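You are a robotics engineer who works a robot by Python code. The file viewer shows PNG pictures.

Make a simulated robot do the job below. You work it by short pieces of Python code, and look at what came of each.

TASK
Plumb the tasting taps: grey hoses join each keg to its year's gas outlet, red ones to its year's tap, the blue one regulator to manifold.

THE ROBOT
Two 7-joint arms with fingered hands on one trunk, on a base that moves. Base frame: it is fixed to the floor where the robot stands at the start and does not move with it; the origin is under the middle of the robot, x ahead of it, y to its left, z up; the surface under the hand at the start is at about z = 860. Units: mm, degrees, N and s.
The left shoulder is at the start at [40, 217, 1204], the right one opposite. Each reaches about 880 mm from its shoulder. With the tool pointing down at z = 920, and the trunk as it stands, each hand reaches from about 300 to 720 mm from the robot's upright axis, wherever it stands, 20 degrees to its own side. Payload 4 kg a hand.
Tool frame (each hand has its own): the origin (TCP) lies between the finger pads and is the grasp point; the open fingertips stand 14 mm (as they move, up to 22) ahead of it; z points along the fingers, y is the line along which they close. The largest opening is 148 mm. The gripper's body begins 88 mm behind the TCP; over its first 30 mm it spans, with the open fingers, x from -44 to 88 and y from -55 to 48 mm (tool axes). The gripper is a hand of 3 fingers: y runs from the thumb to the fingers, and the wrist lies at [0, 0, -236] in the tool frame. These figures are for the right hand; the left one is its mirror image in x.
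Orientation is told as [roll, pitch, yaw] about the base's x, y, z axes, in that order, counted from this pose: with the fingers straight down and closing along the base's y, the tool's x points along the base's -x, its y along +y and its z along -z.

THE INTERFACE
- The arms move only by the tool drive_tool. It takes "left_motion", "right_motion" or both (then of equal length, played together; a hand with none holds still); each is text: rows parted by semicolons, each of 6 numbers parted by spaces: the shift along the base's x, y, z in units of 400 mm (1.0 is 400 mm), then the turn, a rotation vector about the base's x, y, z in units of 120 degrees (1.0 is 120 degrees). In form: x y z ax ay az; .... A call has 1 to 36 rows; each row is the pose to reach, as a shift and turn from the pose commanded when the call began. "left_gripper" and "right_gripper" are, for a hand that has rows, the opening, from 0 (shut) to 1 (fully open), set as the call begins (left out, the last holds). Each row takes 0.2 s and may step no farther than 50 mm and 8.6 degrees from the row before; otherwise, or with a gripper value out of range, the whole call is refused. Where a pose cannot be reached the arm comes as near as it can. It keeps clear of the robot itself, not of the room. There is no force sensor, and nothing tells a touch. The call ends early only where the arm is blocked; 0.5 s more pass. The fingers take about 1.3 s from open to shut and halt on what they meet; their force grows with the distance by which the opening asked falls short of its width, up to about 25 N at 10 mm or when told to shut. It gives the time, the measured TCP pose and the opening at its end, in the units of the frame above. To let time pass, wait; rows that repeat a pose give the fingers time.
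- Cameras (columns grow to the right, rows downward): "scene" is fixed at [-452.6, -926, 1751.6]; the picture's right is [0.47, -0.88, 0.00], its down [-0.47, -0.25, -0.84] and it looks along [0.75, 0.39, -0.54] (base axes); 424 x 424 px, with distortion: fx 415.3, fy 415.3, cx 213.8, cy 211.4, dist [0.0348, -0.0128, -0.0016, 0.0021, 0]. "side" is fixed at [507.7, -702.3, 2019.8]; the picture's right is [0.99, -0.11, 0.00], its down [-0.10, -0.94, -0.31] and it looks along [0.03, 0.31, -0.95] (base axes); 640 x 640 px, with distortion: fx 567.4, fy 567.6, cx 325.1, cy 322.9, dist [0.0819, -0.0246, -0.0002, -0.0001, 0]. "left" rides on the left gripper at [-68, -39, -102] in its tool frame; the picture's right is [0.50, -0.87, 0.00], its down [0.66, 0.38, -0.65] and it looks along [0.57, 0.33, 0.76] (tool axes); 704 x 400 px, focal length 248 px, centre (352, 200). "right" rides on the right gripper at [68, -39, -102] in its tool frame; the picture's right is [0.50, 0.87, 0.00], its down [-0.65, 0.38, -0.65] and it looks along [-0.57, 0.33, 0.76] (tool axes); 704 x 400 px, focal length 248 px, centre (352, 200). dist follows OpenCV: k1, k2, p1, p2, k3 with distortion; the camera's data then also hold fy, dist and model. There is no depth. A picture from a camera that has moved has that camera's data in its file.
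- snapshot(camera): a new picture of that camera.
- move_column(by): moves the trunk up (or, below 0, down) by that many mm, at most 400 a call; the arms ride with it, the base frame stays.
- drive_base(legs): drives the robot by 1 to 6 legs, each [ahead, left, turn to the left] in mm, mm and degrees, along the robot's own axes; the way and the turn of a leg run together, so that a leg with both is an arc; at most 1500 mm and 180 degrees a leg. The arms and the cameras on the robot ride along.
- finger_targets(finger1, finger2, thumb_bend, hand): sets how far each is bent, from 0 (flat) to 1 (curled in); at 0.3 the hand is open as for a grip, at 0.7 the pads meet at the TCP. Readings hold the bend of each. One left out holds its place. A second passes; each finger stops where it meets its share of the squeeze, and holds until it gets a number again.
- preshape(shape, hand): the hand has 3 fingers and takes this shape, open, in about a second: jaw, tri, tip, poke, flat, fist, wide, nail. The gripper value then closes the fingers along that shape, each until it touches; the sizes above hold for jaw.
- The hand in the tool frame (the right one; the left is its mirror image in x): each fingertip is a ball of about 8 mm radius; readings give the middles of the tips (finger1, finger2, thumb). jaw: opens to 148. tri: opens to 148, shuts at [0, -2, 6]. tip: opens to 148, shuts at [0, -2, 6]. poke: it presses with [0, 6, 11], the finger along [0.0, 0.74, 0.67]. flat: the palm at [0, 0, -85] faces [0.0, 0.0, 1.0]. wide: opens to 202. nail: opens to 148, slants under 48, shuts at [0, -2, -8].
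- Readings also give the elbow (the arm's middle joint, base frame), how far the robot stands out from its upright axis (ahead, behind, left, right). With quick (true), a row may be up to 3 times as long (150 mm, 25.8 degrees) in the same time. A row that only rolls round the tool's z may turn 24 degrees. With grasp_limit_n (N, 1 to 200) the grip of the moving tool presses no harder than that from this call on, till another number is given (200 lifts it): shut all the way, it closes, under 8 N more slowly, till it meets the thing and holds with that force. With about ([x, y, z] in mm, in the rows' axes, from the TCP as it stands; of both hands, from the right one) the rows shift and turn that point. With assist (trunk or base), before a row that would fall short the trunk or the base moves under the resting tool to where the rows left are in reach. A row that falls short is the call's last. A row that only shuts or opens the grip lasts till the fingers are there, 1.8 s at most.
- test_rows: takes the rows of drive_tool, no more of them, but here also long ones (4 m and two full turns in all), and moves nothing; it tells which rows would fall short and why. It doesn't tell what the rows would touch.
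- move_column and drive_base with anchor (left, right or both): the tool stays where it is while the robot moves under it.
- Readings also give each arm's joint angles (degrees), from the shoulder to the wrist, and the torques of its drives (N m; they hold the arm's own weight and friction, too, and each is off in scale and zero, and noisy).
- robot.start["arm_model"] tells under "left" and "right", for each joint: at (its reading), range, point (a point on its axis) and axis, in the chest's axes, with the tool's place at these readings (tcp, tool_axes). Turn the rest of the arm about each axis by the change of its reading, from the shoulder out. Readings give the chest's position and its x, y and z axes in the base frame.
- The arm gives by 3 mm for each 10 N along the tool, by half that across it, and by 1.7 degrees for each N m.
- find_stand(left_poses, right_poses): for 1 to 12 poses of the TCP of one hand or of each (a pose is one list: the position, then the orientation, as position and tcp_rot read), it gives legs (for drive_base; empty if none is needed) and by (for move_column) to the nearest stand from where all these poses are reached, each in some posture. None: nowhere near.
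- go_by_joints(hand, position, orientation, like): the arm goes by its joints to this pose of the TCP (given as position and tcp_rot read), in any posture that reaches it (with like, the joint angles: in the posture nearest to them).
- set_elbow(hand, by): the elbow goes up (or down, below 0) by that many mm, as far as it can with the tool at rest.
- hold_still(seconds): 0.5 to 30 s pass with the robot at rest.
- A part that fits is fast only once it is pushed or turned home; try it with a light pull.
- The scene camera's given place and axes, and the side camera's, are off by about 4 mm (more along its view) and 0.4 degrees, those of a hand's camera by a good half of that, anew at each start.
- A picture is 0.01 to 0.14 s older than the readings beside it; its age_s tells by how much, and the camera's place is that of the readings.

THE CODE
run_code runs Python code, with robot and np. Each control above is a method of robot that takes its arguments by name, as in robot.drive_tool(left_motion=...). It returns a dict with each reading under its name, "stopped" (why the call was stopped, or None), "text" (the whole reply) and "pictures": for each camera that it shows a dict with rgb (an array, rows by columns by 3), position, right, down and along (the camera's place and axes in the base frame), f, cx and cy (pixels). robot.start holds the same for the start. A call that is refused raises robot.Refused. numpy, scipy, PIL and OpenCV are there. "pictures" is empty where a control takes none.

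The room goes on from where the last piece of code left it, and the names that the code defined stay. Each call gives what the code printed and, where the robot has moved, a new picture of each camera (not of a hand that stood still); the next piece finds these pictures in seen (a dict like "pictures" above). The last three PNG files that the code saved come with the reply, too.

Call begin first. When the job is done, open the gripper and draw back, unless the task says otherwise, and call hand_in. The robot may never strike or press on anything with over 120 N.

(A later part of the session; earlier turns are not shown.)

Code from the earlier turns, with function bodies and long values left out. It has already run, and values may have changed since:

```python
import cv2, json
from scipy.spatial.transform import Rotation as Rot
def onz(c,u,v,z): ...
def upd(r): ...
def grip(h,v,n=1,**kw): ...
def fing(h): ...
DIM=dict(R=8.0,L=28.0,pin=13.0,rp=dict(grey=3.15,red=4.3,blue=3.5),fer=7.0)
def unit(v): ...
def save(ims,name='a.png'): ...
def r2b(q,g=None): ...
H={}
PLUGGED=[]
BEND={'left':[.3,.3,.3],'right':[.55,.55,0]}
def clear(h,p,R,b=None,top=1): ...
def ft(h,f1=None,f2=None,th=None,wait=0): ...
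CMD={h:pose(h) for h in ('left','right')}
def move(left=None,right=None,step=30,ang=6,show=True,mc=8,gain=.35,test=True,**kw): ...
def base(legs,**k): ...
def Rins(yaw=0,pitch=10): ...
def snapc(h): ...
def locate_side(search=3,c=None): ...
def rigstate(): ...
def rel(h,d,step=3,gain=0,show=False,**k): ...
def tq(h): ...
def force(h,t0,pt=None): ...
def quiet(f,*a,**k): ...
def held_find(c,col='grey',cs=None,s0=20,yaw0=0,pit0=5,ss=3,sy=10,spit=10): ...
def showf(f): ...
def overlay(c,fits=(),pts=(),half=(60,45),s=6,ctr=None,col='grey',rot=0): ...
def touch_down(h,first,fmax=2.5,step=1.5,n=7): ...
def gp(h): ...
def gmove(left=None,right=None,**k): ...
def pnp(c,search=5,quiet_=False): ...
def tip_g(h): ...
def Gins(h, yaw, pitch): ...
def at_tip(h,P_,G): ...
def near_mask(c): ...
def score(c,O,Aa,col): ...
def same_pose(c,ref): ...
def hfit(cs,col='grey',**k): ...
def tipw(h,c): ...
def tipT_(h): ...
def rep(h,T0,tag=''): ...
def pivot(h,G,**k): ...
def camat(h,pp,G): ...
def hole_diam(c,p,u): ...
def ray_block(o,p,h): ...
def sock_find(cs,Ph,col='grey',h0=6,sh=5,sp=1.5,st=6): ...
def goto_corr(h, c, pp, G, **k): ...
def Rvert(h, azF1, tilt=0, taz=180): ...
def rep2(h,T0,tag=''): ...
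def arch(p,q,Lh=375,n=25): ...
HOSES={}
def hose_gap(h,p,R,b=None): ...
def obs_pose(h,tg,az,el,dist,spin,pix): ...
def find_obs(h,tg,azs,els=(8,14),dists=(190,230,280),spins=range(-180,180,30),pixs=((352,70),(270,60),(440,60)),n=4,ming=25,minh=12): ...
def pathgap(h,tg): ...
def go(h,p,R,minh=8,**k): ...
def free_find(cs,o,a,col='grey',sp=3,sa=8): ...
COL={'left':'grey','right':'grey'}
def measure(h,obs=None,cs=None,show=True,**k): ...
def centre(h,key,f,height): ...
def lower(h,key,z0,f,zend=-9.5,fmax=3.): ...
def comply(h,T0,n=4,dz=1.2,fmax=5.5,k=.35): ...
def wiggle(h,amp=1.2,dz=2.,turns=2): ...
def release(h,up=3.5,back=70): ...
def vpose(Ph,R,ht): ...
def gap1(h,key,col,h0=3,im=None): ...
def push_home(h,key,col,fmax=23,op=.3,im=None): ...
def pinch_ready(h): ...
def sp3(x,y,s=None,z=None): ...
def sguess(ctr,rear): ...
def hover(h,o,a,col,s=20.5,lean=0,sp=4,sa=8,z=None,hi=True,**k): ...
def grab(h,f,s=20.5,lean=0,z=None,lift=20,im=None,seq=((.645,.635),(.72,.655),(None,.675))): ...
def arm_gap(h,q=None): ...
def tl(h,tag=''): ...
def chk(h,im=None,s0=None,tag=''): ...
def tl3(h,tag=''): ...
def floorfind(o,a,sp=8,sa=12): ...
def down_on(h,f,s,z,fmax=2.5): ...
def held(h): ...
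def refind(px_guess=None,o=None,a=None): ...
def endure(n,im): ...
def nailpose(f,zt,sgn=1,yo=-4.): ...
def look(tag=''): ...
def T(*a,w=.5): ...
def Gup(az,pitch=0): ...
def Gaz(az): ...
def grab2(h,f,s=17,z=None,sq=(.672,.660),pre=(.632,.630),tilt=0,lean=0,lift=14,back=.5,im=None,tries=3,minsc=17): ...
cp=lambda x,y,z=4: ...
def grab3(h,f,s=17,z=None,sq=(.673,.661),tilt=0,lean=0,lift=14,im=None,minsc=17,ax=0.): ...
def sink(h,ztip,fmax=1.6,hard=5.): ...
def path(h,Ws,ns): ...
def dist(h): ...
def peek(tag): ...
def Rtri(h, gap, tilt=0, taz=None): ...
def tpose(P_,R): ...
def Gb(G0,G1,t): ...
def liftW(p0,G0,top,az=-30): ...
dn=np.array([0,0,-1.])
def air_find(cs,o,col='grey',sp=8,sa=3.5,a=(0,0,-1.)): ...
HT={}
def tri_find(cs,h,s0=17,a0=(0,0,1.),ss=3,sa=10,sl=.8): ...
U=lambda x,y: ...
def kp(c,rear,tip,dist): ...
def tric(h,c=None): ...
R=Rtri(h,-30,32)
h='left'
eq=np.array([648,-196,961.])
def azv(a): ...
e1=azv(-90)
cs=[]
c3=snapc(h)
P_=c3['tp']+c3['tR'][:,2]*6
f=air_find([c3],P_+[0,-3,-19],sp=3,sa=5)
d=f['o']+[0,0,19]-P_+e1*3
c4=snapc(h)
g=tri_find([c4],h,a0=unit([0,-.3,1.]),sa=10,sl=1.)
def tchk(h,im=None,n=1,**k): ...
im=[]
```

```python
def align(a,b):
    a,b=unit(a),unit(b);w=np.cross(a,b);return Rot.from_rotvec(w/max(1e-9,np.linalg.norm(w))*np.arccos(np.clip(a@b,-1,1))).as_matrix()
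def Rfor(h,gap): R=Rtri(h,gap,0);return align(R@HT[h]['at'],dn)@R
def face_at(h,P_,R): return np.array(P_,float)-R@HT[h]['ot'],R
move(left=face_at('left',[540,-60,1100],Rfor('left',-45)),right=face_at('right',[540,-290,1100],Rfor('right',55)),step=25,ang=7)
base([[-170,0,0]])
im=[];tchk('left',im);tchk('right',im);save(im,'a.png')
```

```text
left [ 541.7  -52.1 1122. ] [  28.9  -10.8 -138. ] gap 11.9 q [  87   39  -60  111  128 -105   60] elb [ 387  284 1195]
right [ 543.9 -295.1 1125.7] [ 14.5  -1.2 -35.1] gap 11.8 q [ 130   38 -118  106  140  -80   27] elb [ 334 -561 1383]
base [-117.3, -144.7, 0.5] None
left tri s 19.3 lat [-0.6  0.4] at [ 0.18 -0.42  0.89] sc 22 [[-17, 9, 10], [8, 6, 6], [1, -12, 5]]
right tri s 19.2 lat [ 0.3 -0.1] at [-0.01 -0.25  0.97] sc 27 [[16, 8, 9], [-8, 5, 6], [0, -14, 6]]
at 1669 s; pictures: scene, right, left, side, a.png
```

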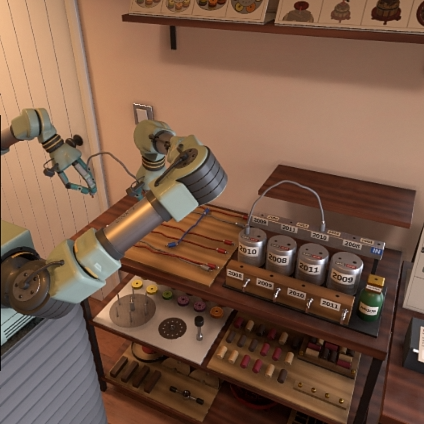

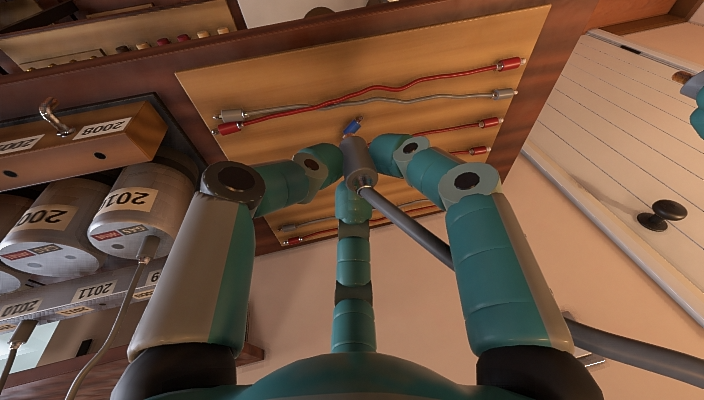

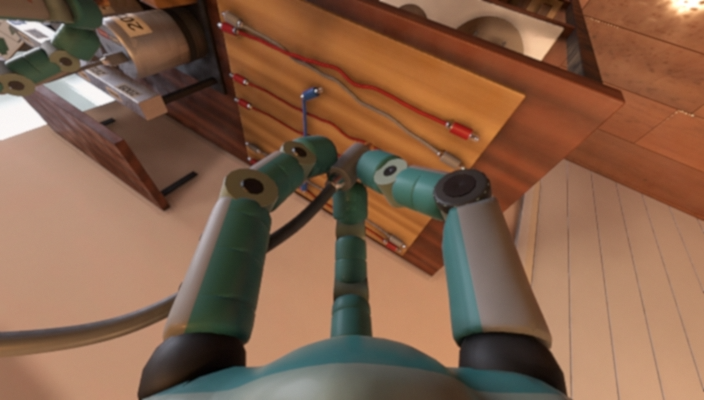

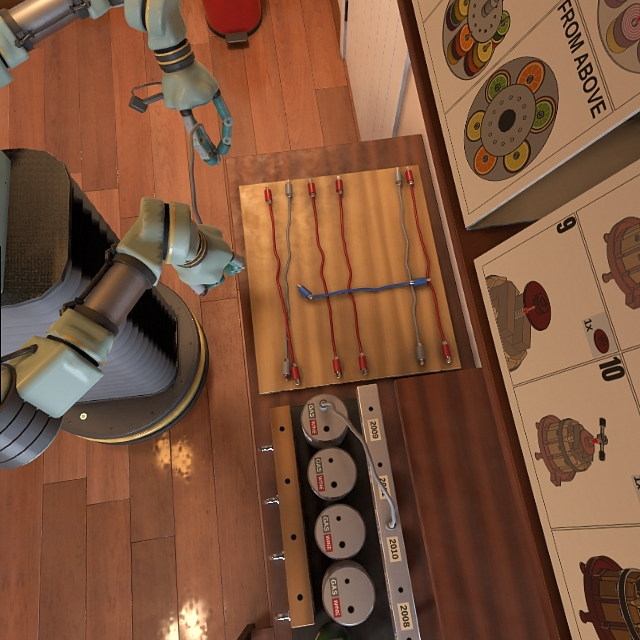

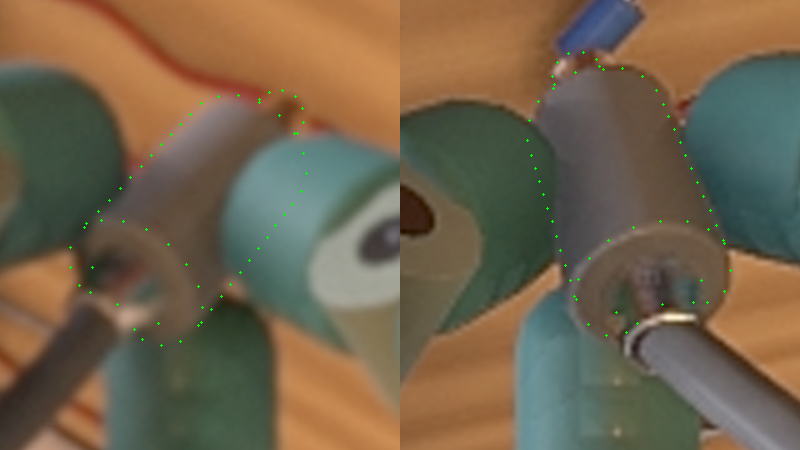

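```python
base([[0,-535,0],[55,0,0]])
locate_side();rigstate()
Ph=r2b(H['G3'])
move(left=face_at('left',[440,-570,1090],Rfor('left',-45)),right=face_at('right',Ph+[0,0,32],Rfor('right',55)),step=20)
cr=pnp(snapc('right'));g=tri_find([cr],'right',s0=HT['right']['s'],a0=HT['right']['at'],sa=5)
save(overlay(cr,[g],pts=[Ph],ctr=(345,150),half=(70,60),s=6),'a.png')
```

```text
base [-61.4, -672.8, 0.4] None
rig 13 holes, moved [-0.05 -0.02  0.01] res 0.02
M1 [ 603.55 -539.64 1033.4 ] before shelf edge 42.0
M5 [ 615.46 -892.98 1033.4 ] before shelf edge 41.0
corner shifts [36.2, 38.3, 86.3, 87.2, 60.5] turn -6.4
left [ 442.9 -561.9 1115.8] [  25.   -10.2 -137.3] gap 11.9 q [  89   39  -62  106  131 -108   58] elb [ 279 -246 1200]
right [ 532.4 -717.3 1064.5] [ 14.2   0.4 -35. ] gap 11.8 q [ 114   18 -114   79  138  -78   20] elb [ 310 -969 1330]
pnp {'W1': 0.0, 'M1': 0.2, 'G2': 0.1, 'W2': 0.1, 'G3': 0.1, 'W3': 0.0, 'G4': 0.1, 'W4': 0.1, 'M5': 0.1} shift [ 1.64  0.77 -0.01]
right tri s 17.7 lat [-0.1 -0.4] at [ 0.05 -0.26  0.97] sc 25 [[16, 8, 9], [-8, 5, 6], [0, -14, 6]]
at 1677 s; pictures: scene, right, left, side, a.png
```

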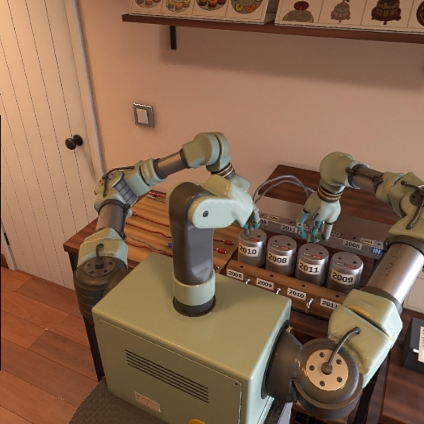

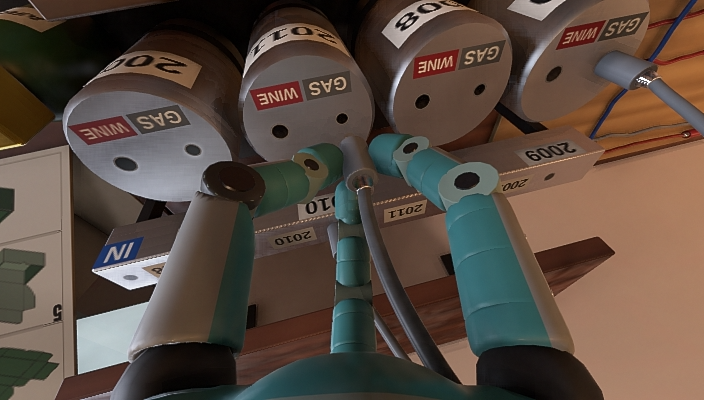

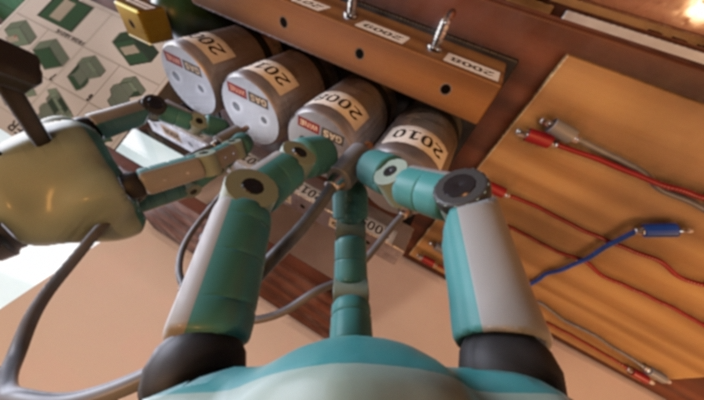

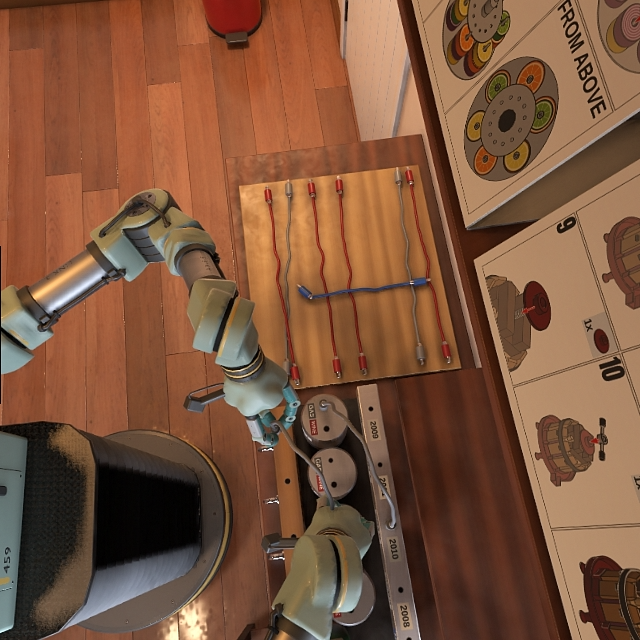

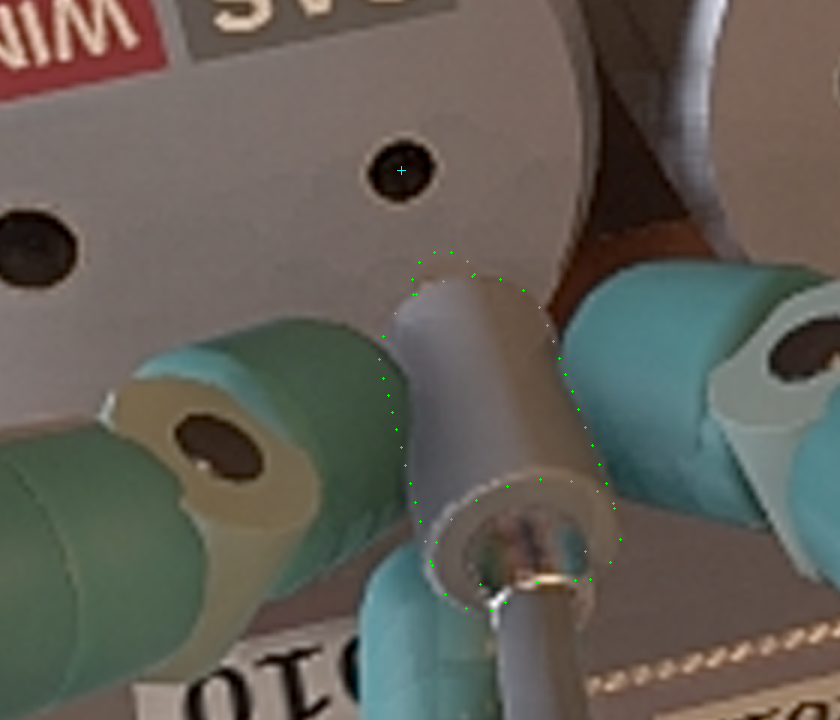

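```python
def vmeas(h,obs=None,im=None,key=None,n=2):
    cs=[snapc(h) for i in range(n)];c=pnp(cs[-1],quiet_=True);cs[-1]=c
    g=tri_find(cs,h,s0=HT[h]['s'],a0=HT[h]['at'],sa=4,ss=2);co=None
    if obs:
        co=pnp(snapc(obs),quiet_=True);k=free_find([c,co],g['o'],g['a'],COL[h],sp=1.3,sa=3);print('   two views shift',k['o']-g['o'],'tip',(k['o']-g['o']+10*(k['a']-g['a'])),round(k['sc'],1),'holes',co.get('nh'))
        g.update(o=k['o'],a=k['a'],ot=c['tR'].T@(k['o']-c['tp']),at=c['tR'].T@k['a'])
    print('   holes',c.get('nh'),c['d'].round(1),'a',g['a'].round(2))
    if im is not None:
        pts=[r2b(H[key])] if key else []
        im.append(overlay(c,[g],pts=pts,half=(40,45),s=5,col=COL[h]))
        if co: im.append(overlay(co,[g],pts=pts,half=(25,28),s=8,col=COL[h]))
    return c,g,co
h='right';centre(h,'G3',g,6);im=[];c,g,co=vmeas(h,'left',im,'G3');save(im,'a.png')
print(g['o']+g['a']*9.85-Ph)
```

```text
move [  0.01  -0.05 -12.84]
right tri s 17.3 lat [-0.3 -0.5] at [ 0.06 -0.26  0.97] sc 26 [[16, 8, 9], [-8, 5, 6], [0, -14, 6]]
   two views shift [-2.12 -0.51  3.04] tip [-1.33 -0.33  3.04] 21.6 holes 8
   holes 8 [0.4 0.6 0. ] a [ 0.02  0.04 -1.  ]
[-2.07 -0.61 12.64]
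at 1682 s; pictures: scene, right, side, a.png
```

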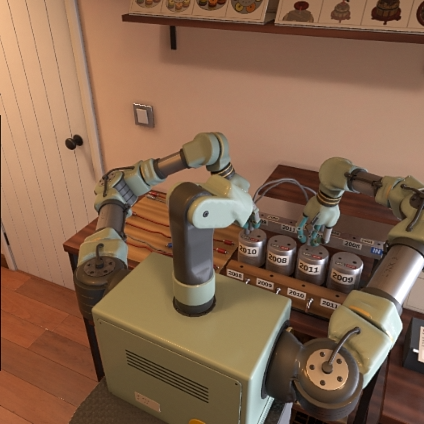

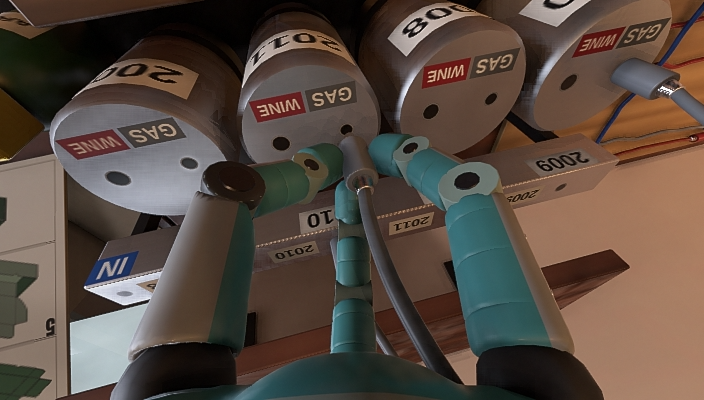

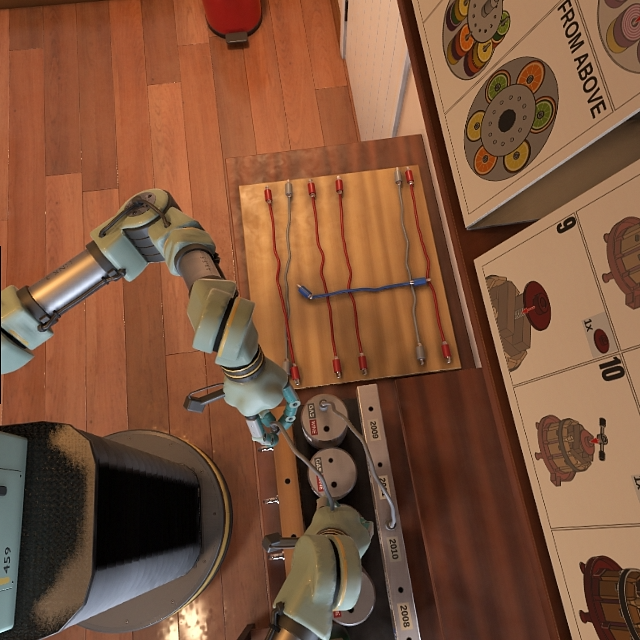

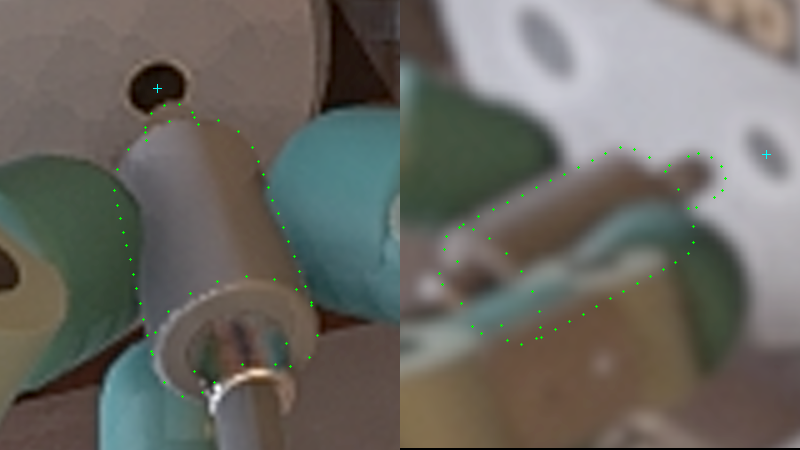

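```python
k=free_find([c,co],g['o'],g['a'],'grey',sp=2.5,sa=5);print(k['o']-g['o'],k['a'],k['sc'],k['o']+k['a']*9.85-Ph)
ot=c['tR'].T@(k['o']-c['tp']);at=c['tR'].T@k['a'];m=tric(h,c);s_=(ot-m)@at;print(s_,ot-at*s_-m,at)
k1=air_find([c],g['o'],sp=3,sa=5);print(k1['o']-g['o'],k1['a'],k1['sc'],k1['o']+k1['a']*9.85-Ph)
save([overlay(c,[k],pts=[Ph],half=(30,40),s=7),overlay(co,[k],pts=[Ph],half=(28,28),s=10),overlay(c,[k1],pts=[Ph],half=(30,40),s=7)],'a.png')
```

```text
[-0.6  -0.09  0.88] [ 0.03  0.04 -1.  ] 23.863338791586127 [-2.63 -0.69 13.52]
13.129077448879636 [ 3.45 -3.12 -0.61] [-0.   -0.2   0.98]
[ 1.07  0.23 -1.62] [-0.05  0.03 -1.  ] 26.296034767699823 [-1.69 -0.52 11.01]
at 1682 s; pictures: a.png
```

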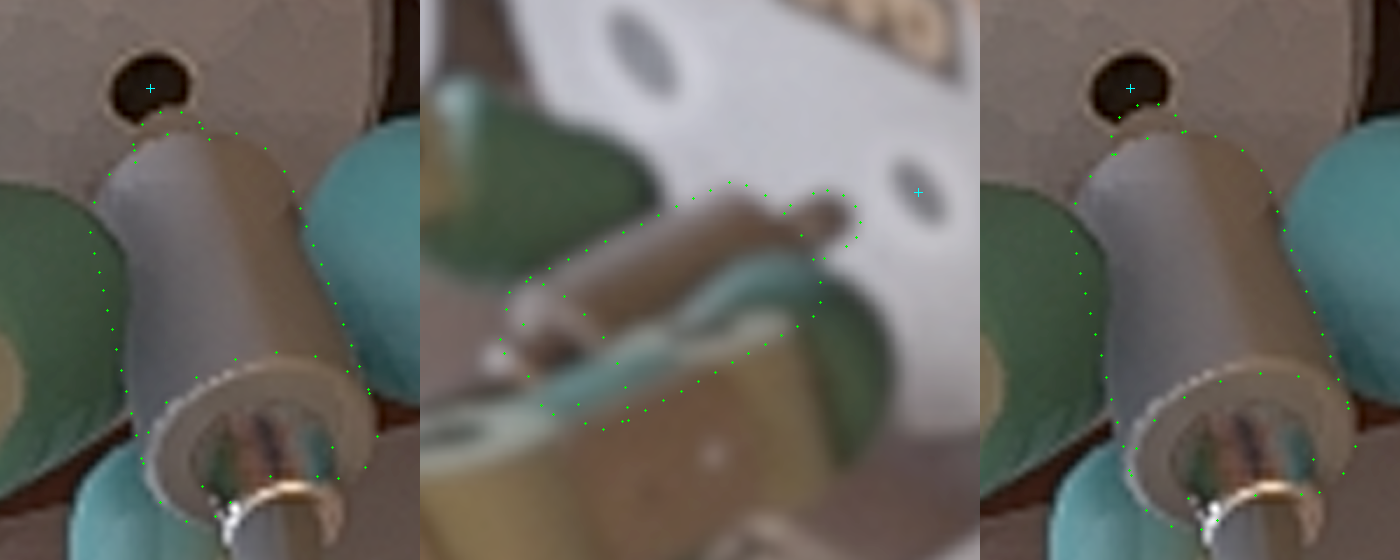

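```python
def feed(h,z0,zend=-13,fmax=5.,step=1.5,k=.25):
    T0=tq(h);z=z0;log=[];pt=HT[h]['ot'];F=np.zeros(3)
    while z>zend:
        dz=min(step,z-zend);quiet(rel,h,np.r_[np.clip(F[:2]*k,-.6,.6)*(z<-2)*(np.hypot(*F[:2])>1.5),-dz]);z-=dz;F=force(h,T0,pt);log.append((round(z,1),F.round(1).tolist()))
        if F[2]>fmax: break
    print(log);return z,F,T0
quiet(rel,h,[2.3,.6,-6.5])
c=pnp(snapc(h),quiet_=True);co=pnp(snapc('left'),quiet_=True);k=free_find([c,co],c['tp']+c['tR']@ot,c['tR']@at,'grey',sp=1.5,sa=3);e=k['o']+k['a']*9.85-Ph;print(e,k['a'],k['sc'])
im=[overlay(c,[k],pts=[Ph],half=(30,40),s=6),overlay(co,[k],pts=[Ph],half=(30,30),s=8)]
quiet(rel,h,[-e[0]*.7,-e[1]*.7,0]);z,F,T0=feed(h,e[2]-3.15);fing(h)
c=pnp(snapc(h),quiet_=True);co=pnp(snapc('left'),quiet_=True);k=free_find([c,co],c['tp']+c['tR']@ot,c['tR']@at,'grey',sp=1.5,sa=4);print(k['o']-Ph,k['a'],k['sc'])
im+=[overlay(c,[k],pts=[Ph],half=(30,40),s=6),overlay(co,[k],pts=[Ph],half=(30,30),s=8)];save(im,'a.png')
```

```text
[-0.11  0.32  7.39] [ 0.03  0.02 -1.  ] 23.761533400085575
[(np.float64(2.7), [-0.2, 0.0, 0.1]), (np.float64(1.2), [-0.2, -0.1, 0.4]), (np.float64(-0.3), [-0.0, 0.0, 0.1]), (np.float64(-1.8), [0.1, -0.4, 0.7]), (np.float64(-3.3), [0.5, -0.9, 0.8]), (np.float64(-4.8), [0.1, -1.4, 1.8]), (np.float64(-6.3), [0.3, -0.9, 3.5]), (np.float64(-7.8), [-0.1, -1.5, 4.2]), (np.float64(-9.3), [0.5, -0.7, 5.3])]
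right fingers gap 9.7 bend [0.64, 0.69, 0.67] tips [[16.7, 6.9, 9.0], [-7.8, 5.2, 6.1], [0.2, -11.3, 3.8]]
[-1.02  0.27  8.43] [ 0.1  -0.05 -0.99] 19.75363085613873
at 1689 s; pictures: scene, right, side, a.png
```

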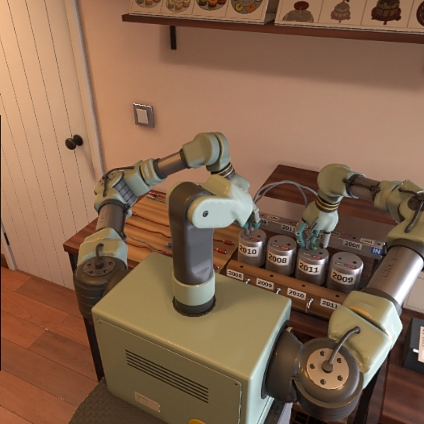

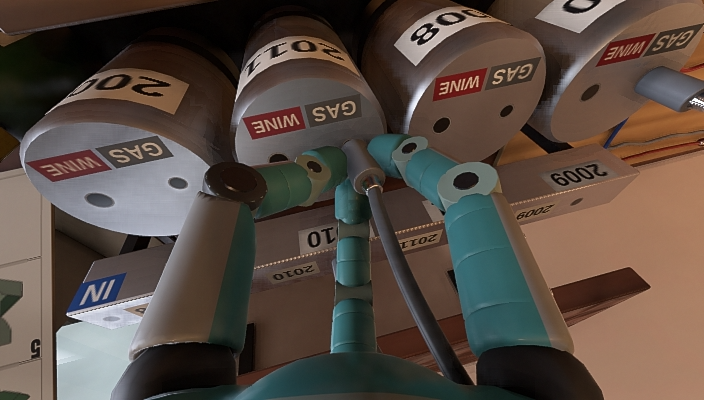

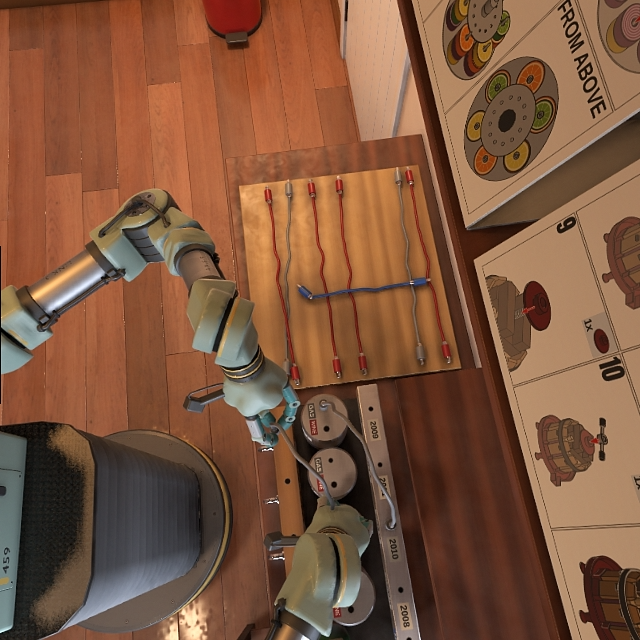

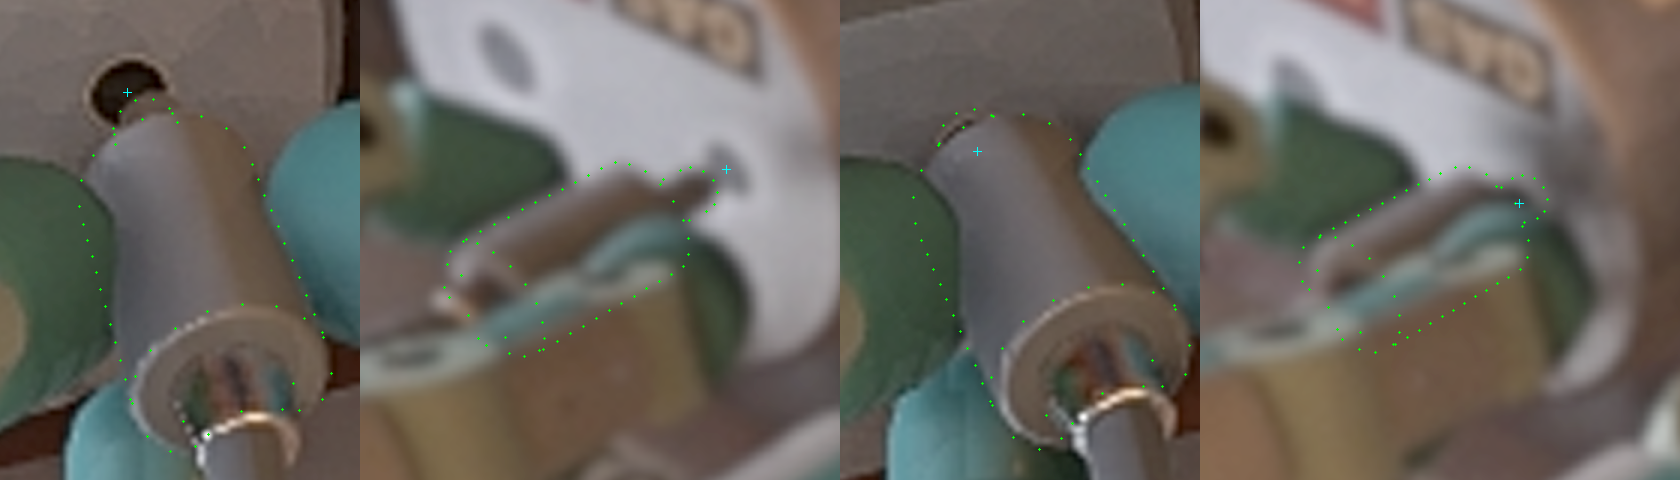

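```python
def sockchk(h,key,h0,obs=None,im=None,st=6):
    Ph=r2b(H[key]);cs=[pnp(snapc(h),quiet_=True)]+([pnp(snapc(obs),quiet_=True)] if obs else []);f=sock_find(cs,Ph,COL[h],h0=h0,sh=3,sp=.5,st=st)
    c=cs[0];ctr=c['tp']+c['tR']@tric(h,c);f['ctr']=ctr-Ph
    print('  ',key,'gap %.1f'%f['h'],'a',f['a'].round(2),'sc %.0f'%f['sc'],'grip centre',f['ctr'].round(1),np.round(c['tips']).astype(int).tolist())
    if im is not None:
        im.append(overlay(c,[f],pts=[Ph],half=(30,40),s=6,col=COL[h]))
        if obs: im.append(overlay(cs[1],[f],pts=[Ph],half=(30,30),s=8,col=COL[h]))
    return c,f
im=[];c,f=sockchk(h,'G3',8,'left')
quiet(rel,h,[f['a'][0]*24,f['a'][1]*24,0]);print(force(h,T0,HT[h]['ot']));wiggle(h,1.2,2.);print(force(h,T0,HT[h]['ot']))
c,f=sockchk(h,'G3',6,'left',im);save(im,'a.png')
```

```text
G3 gap 8.3 a [ 0.1  -0.05 -0.99] sc 20 grip centre [ 3.6  1.4 20.1] [[17, 7, 9], [-8, 5, 6], [0, -11, 4]]
[0.11 0.94 2.79]
[-0.14  0.62  4.4 ]
   G3 gap 6.8 a [ 0.05 -0.04 -1.  ] sc 19 grip centre [ 6.   1.1 17.3] [[17, 7, 9], [-8, 5, 6], [0, -10, 5]]
at 1693 s; pictures: scene, side, a.png
```

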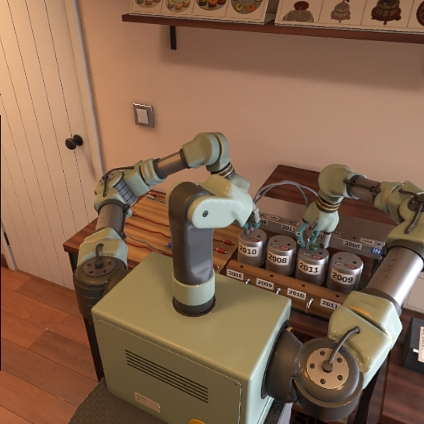

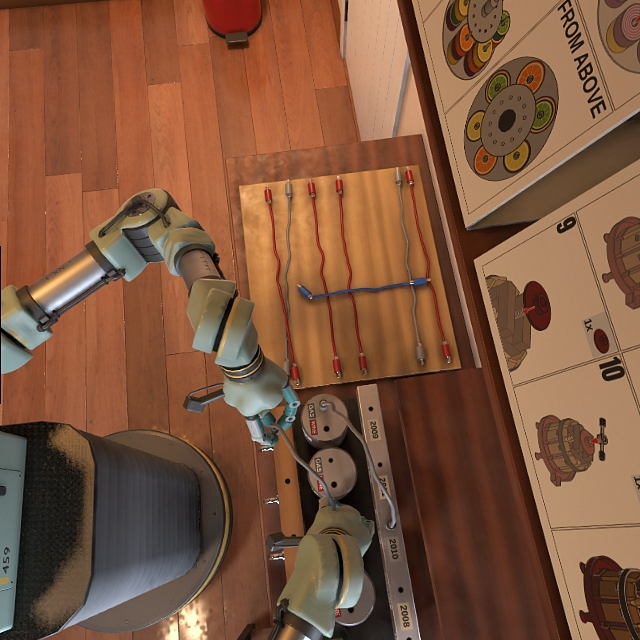

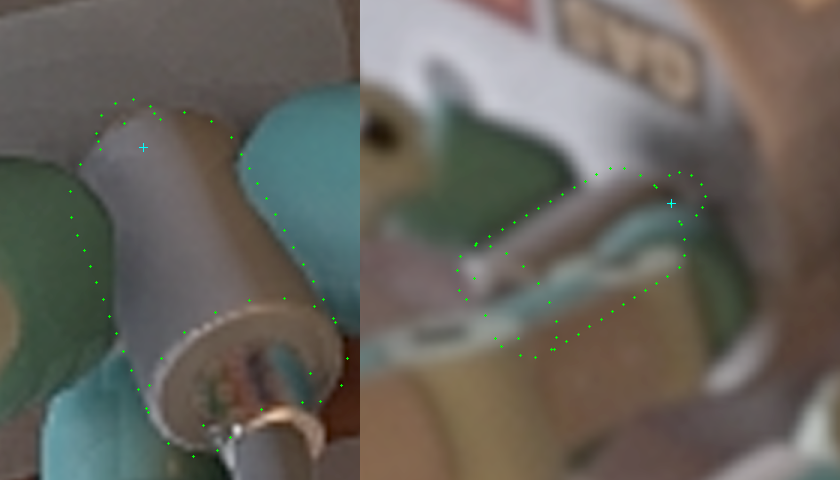

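```python
quiet(rel,h,[0,0,1.5]);ft(h,.60,.60,.60)
Rv=Rtri(h,60,0)
move(right=vpose(Ph,Rv,27),mc=None,step=4,ang=3,show=False);grip(h,.22);BEND[h]=[.61]*3
im=[];c,f=push_home(h,'G3','grey',im=im,op=.25);save(im,'a.png')
```

```text
G3 gap 5.2 x [ 0.24 -0.17  0.23 -0.06 -3.91] sc 26.2 holes 3 [ 0.6   0.24 -0.95]
  grip 10.6 [[12, 7, 5], [-12, 6, 5], [0, -10, 4]]
  push [np.float64(1.4), np.float64(6.9), np.float64(10.6), np.float64(14.7), np.float64(18.3), np.float64(16.0), np.float64(18.2), np.float64(23.2)] lat [-1.4 -2.2]
  pull [np.float64(-2.3), np.float64(-8.8)]
   G3 gap 0.1 x [-0.01 -0.19  0.06 -0.06 -2.38] sc 25.3 holes 2 [ 0.86  0.96 -1.28]
at 1710 s; pictures: scene, right, side, a.png
```

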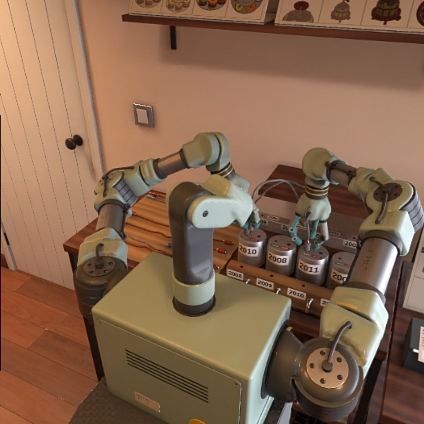

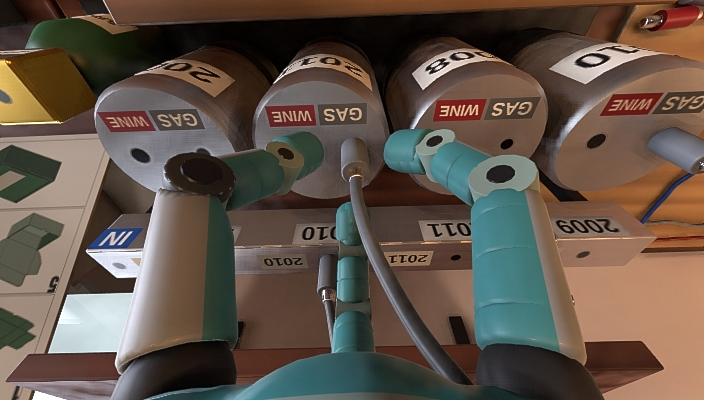

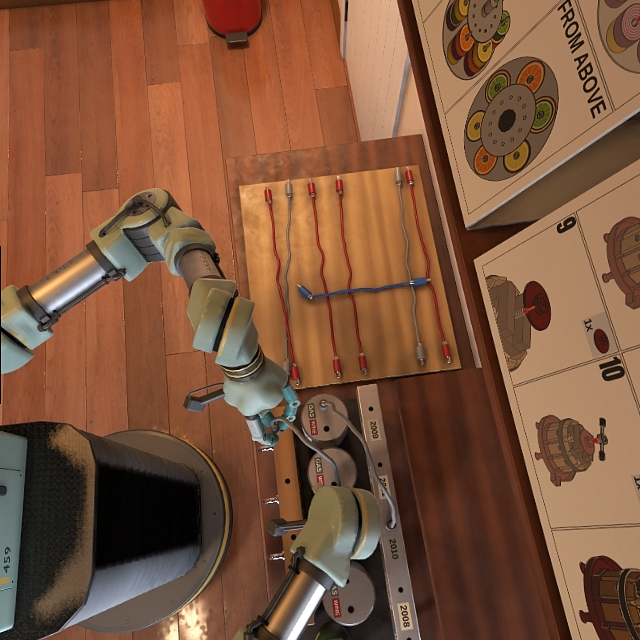

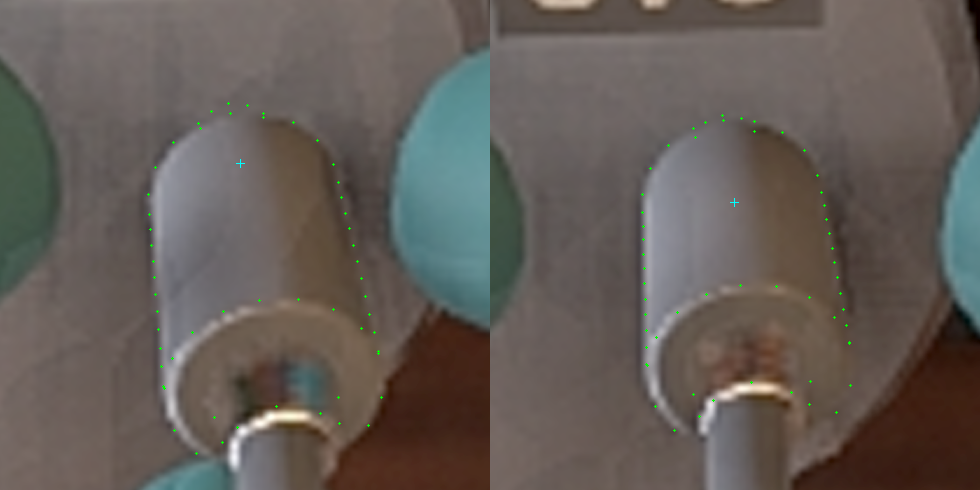

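```python
PLUGGED.append('G3');print(HOSES.keys())
quiet(rel,'right',[0,0,18],step=8);quiet(rel,'right',azv(-130)*90+[0,0,20],step=15)
P2=r2b(H['M2']);HOSES['B']=arch(r2b(H['G3'])+[0,0,34],P2+[0,0,50])
im=[];tchk('left',im,n=2);save(im,'a.png')
old=CMD['left'];CMD['left']=face_at('left',P2+[0,0,20],Rfor('left',-40));print(clear('left',*CMD['left'],top=3),hose_gap('left',*CMD['left']))
res=find_obs('right',P2+[0,0,8],azs=(-125,-112,-100),els=(10,18),dists=(200,240,280));CMD['left']=old
```

```text
dict_keys(['A'])
left tri s 20.1 lat [-0.7  0.2] at [ 0.19 -0.42  0.89] sc 21 [[-17, 9, 10], [8, 6, 6], [1, -12, 5]]
[(2.4, 'shelf', 'f2_1'), (25.7, 'man', 'f3_2'), (58.9, 'keg', 'f3_2')] -11.563764778597237
at 1714 s; pictures: scene, right, side, a.png
```

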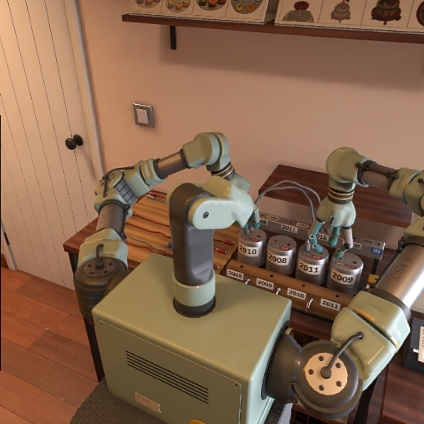

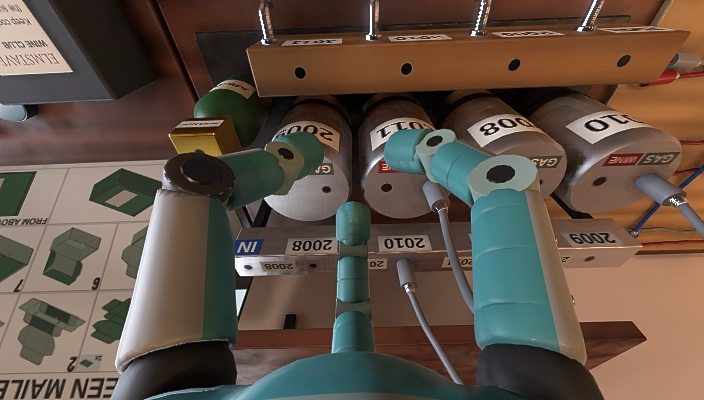

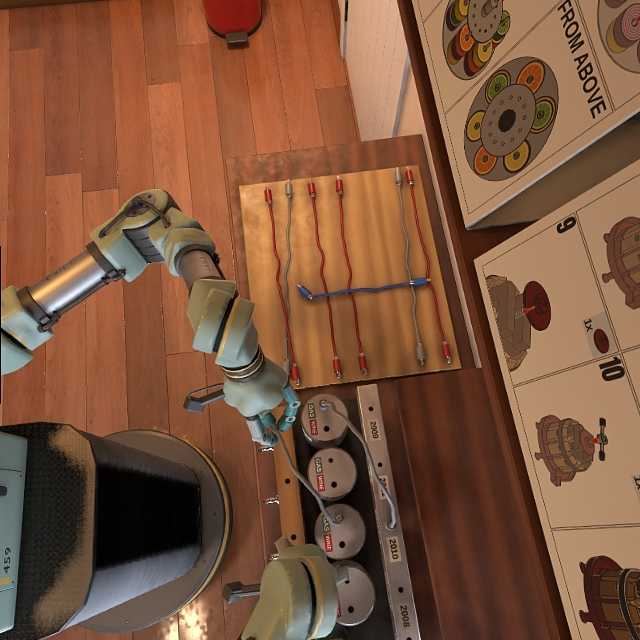

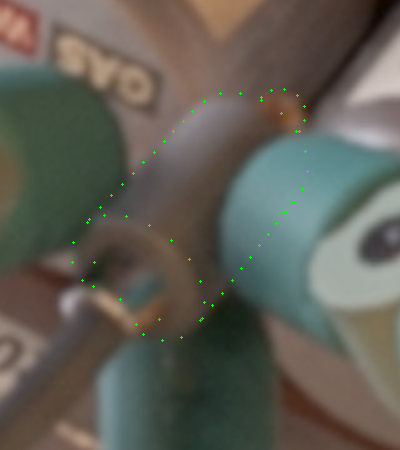

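```python
go('right',[380,-900,1120],None,step=30)
move(left=face_at('left',[420,-615,1085],Rfor('left',-20)),step=20,show=False)
base([[50,0,0]])
for gp_ in (-30,-15,0,15): print(gp_,[clear('left',*face_at('left',P2+[0,0,z],Rfor('left',gp_))) for z in (35,20,5)])
for gp_ in (-15,2,15): print(gp_,[clear('left',*vpose(P2,Rtri('left',gp_,6,182),z),b=[.6]*3) for z in (40,27,10)])
```

```text
base [-10.0, -672.4, 0.3] None
-30 [(11.4, 'shelf', 'f2_1'), (7.3, 'shelf', 'f2_1'), (3.2, 'shelf', 'f2_0')]
-15 [(17.8, 'shelf', 'f2_1'), (16.2, 'shelf', 'f2_1'), (10.7, 'man', 'f3_2')]
0 [(25.4, 'shelf', 'f2_1'), (24.7, 'shelf', 'f2_1'), (10.7, 'man', 'f3_2')]
15 [(27.2, 'shelf', 'f1_2'), (24.2, 'shelf', 'f1_1'), (10.7, 'man', 'f3_2')]
-15 [(2.3, 'shelf', 'f2_1'), (-1.1, 'shelf', 'f2_1'), (-5.3, 'shelf', 'f2_0')]
2 [(11.5, 'shelf', 'f1_1'), (9.7, 'shelf', 'f1_1'), (2.8, 'man', 'f3_2')]
15 [(4.0, 'shelf', 'f1_1'), (0.9, 'shelf', 'f1_1'), (-2.9, 'shelf', 'f1_0')]
at 1719 s; pictures: scene, right, left, side
```

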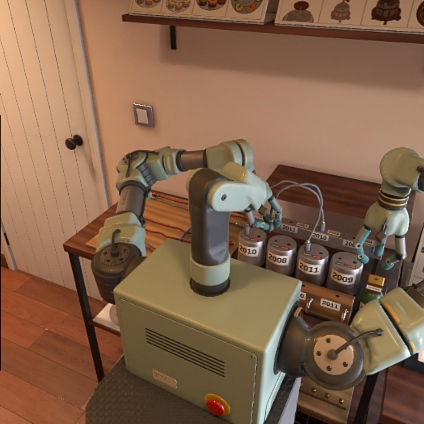

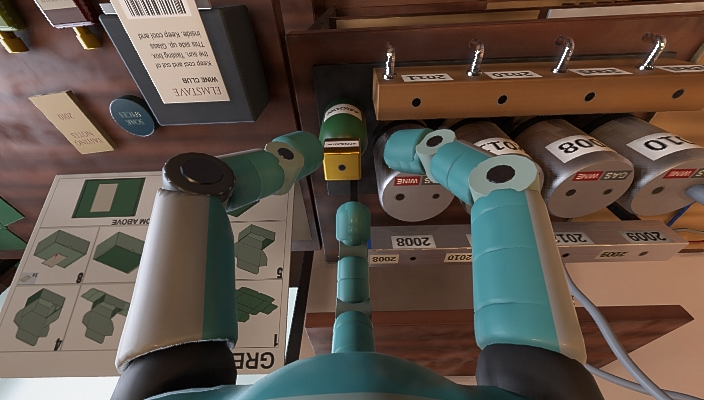

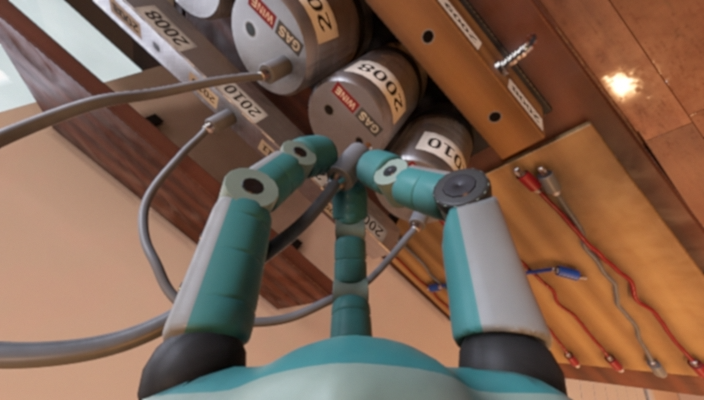

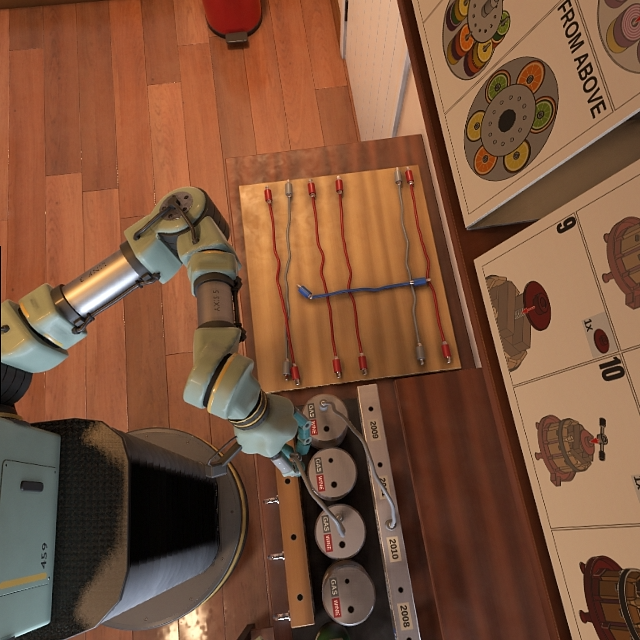

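```python
h='left'
move(left=face_at(h,P2+[-70,0,45],Rfor(h,0)),step=15,show=False);move(left=face_at(h,P2+[0,0,24],Rfor(h,0)),step=8)
def own(h,key,n=3,im=None,sp=2.,sa=5):
    Ph=r2b(H[key]);cs=[snapc(h) for i in range(n)];c=pnp(cs[-1],quiet_=True);cs=[same_pose(x,c) for x in cs[:-1]]+[c]
    f=air_find(cs,c['tp']+c['tR']@HT[h]['ot'],COL[h],sp=sp,sa=sa,a=c['tR']@HT[h]['at']);HT[h].update(ot=c['tR'].T@(f['o']-c['tp']),at=c['tR'].T@f['a'])
    rp=DIM['rp'][COL[h]];e=f['o']+f['a']*(DIM['pin']-rp)-Ph-[0,0,rp];m=tric(h,c);s_=(HT[h]['ot']-m)@HT[h]['at'];HT[h]['s']=s_
    print('  ',key,'tip',e.round(1),'a',f['a'].round(2),'sc %.0f'%f['sc'],'s %.1f'%s_,'lat',(HT[h]['ot']-HT[h]['at']*s_-m).round(1),'holes',c.get('nh'),c['d'].round(1))
    if im is not None: im.append(overlay(c,[f],pts=[Ph],half=(40,42),s=6,col=COL[h]))
    return c,f,e
im=[];c,f,e=own(h,'M2',im=im);save(im,'a.png')
```

```text
left [ 602.6 -628.8 1080.9] [ 25.3 -10.6 -92.4] gap 11.5 q [  94   22  -77   91  106 -102  100] elb [ 378 -343 1228]
   M2 tip [-0.6 -1.7  8.7] a [-0.04 -0.05 -1.  ] sc 24 s 19.8 lat [1.3 0.7 0.2] holes 4 [-0.2 -0.1 -1.1]
at 1724 s; pictures: scene, left, side, a.png
```

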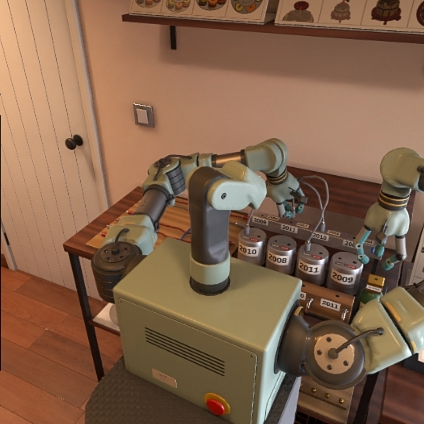

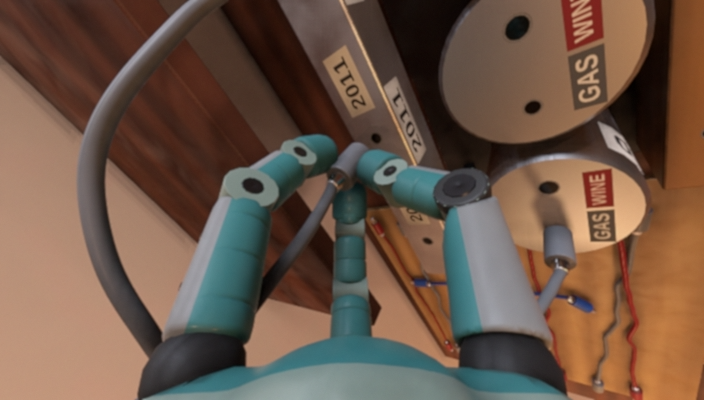

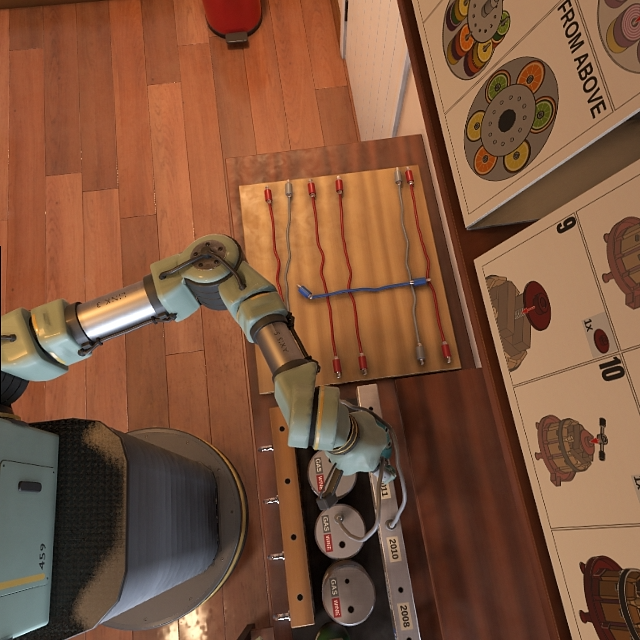

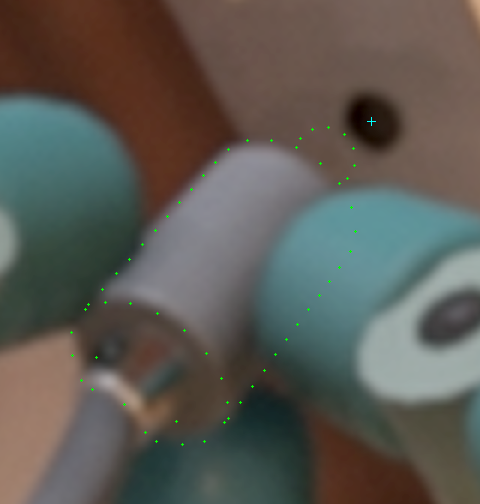

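```python
quiet(rel,h,[-e[0],-e[1],3-e[2]]);im=[];c,f,e=own(h,'M2',im=im,sp=1.2,sa=3)
quiet(rel,h,[-e[0]*.8,-e[1]*.8,0]);z,F,T0=feed(h,e[2],zend=-8.5,fmax=3.5);c,f=sockchk(h,'M2',13+z+1,None,im);save(im,'a.png')
```

```text
M2 tip [2.4 0.2 2.4] a [-0.01 -0.07 -1.  ] sc 24 s 20.6 lat [1.7 1.5 0.5] holes 4 [ 1.8  0.1 -0.6]
[(np.float64(0.9), [-1.3, 1.0, 1.1]), (np.float64(-0.6), [-1.2, 0.9, 1.1]), (np.float64(-2.1), [-1.2, 0.9, 1.0]), (np.float64(-3.6), [-0.9, 0.9, 2.4]), (np.float64(-5.1), [-1.1, 1.1, 4.0])]
   M2 gap 10.9 a [-0.01 -0.02 -1.  ] sc 25 grip centre [-1.7 -1.4 30.8] [[-18, 8, 12], [5, 7, 6], [0, -11, 5]]
at 1729 s; pictures: scene, left, side, a.png
```

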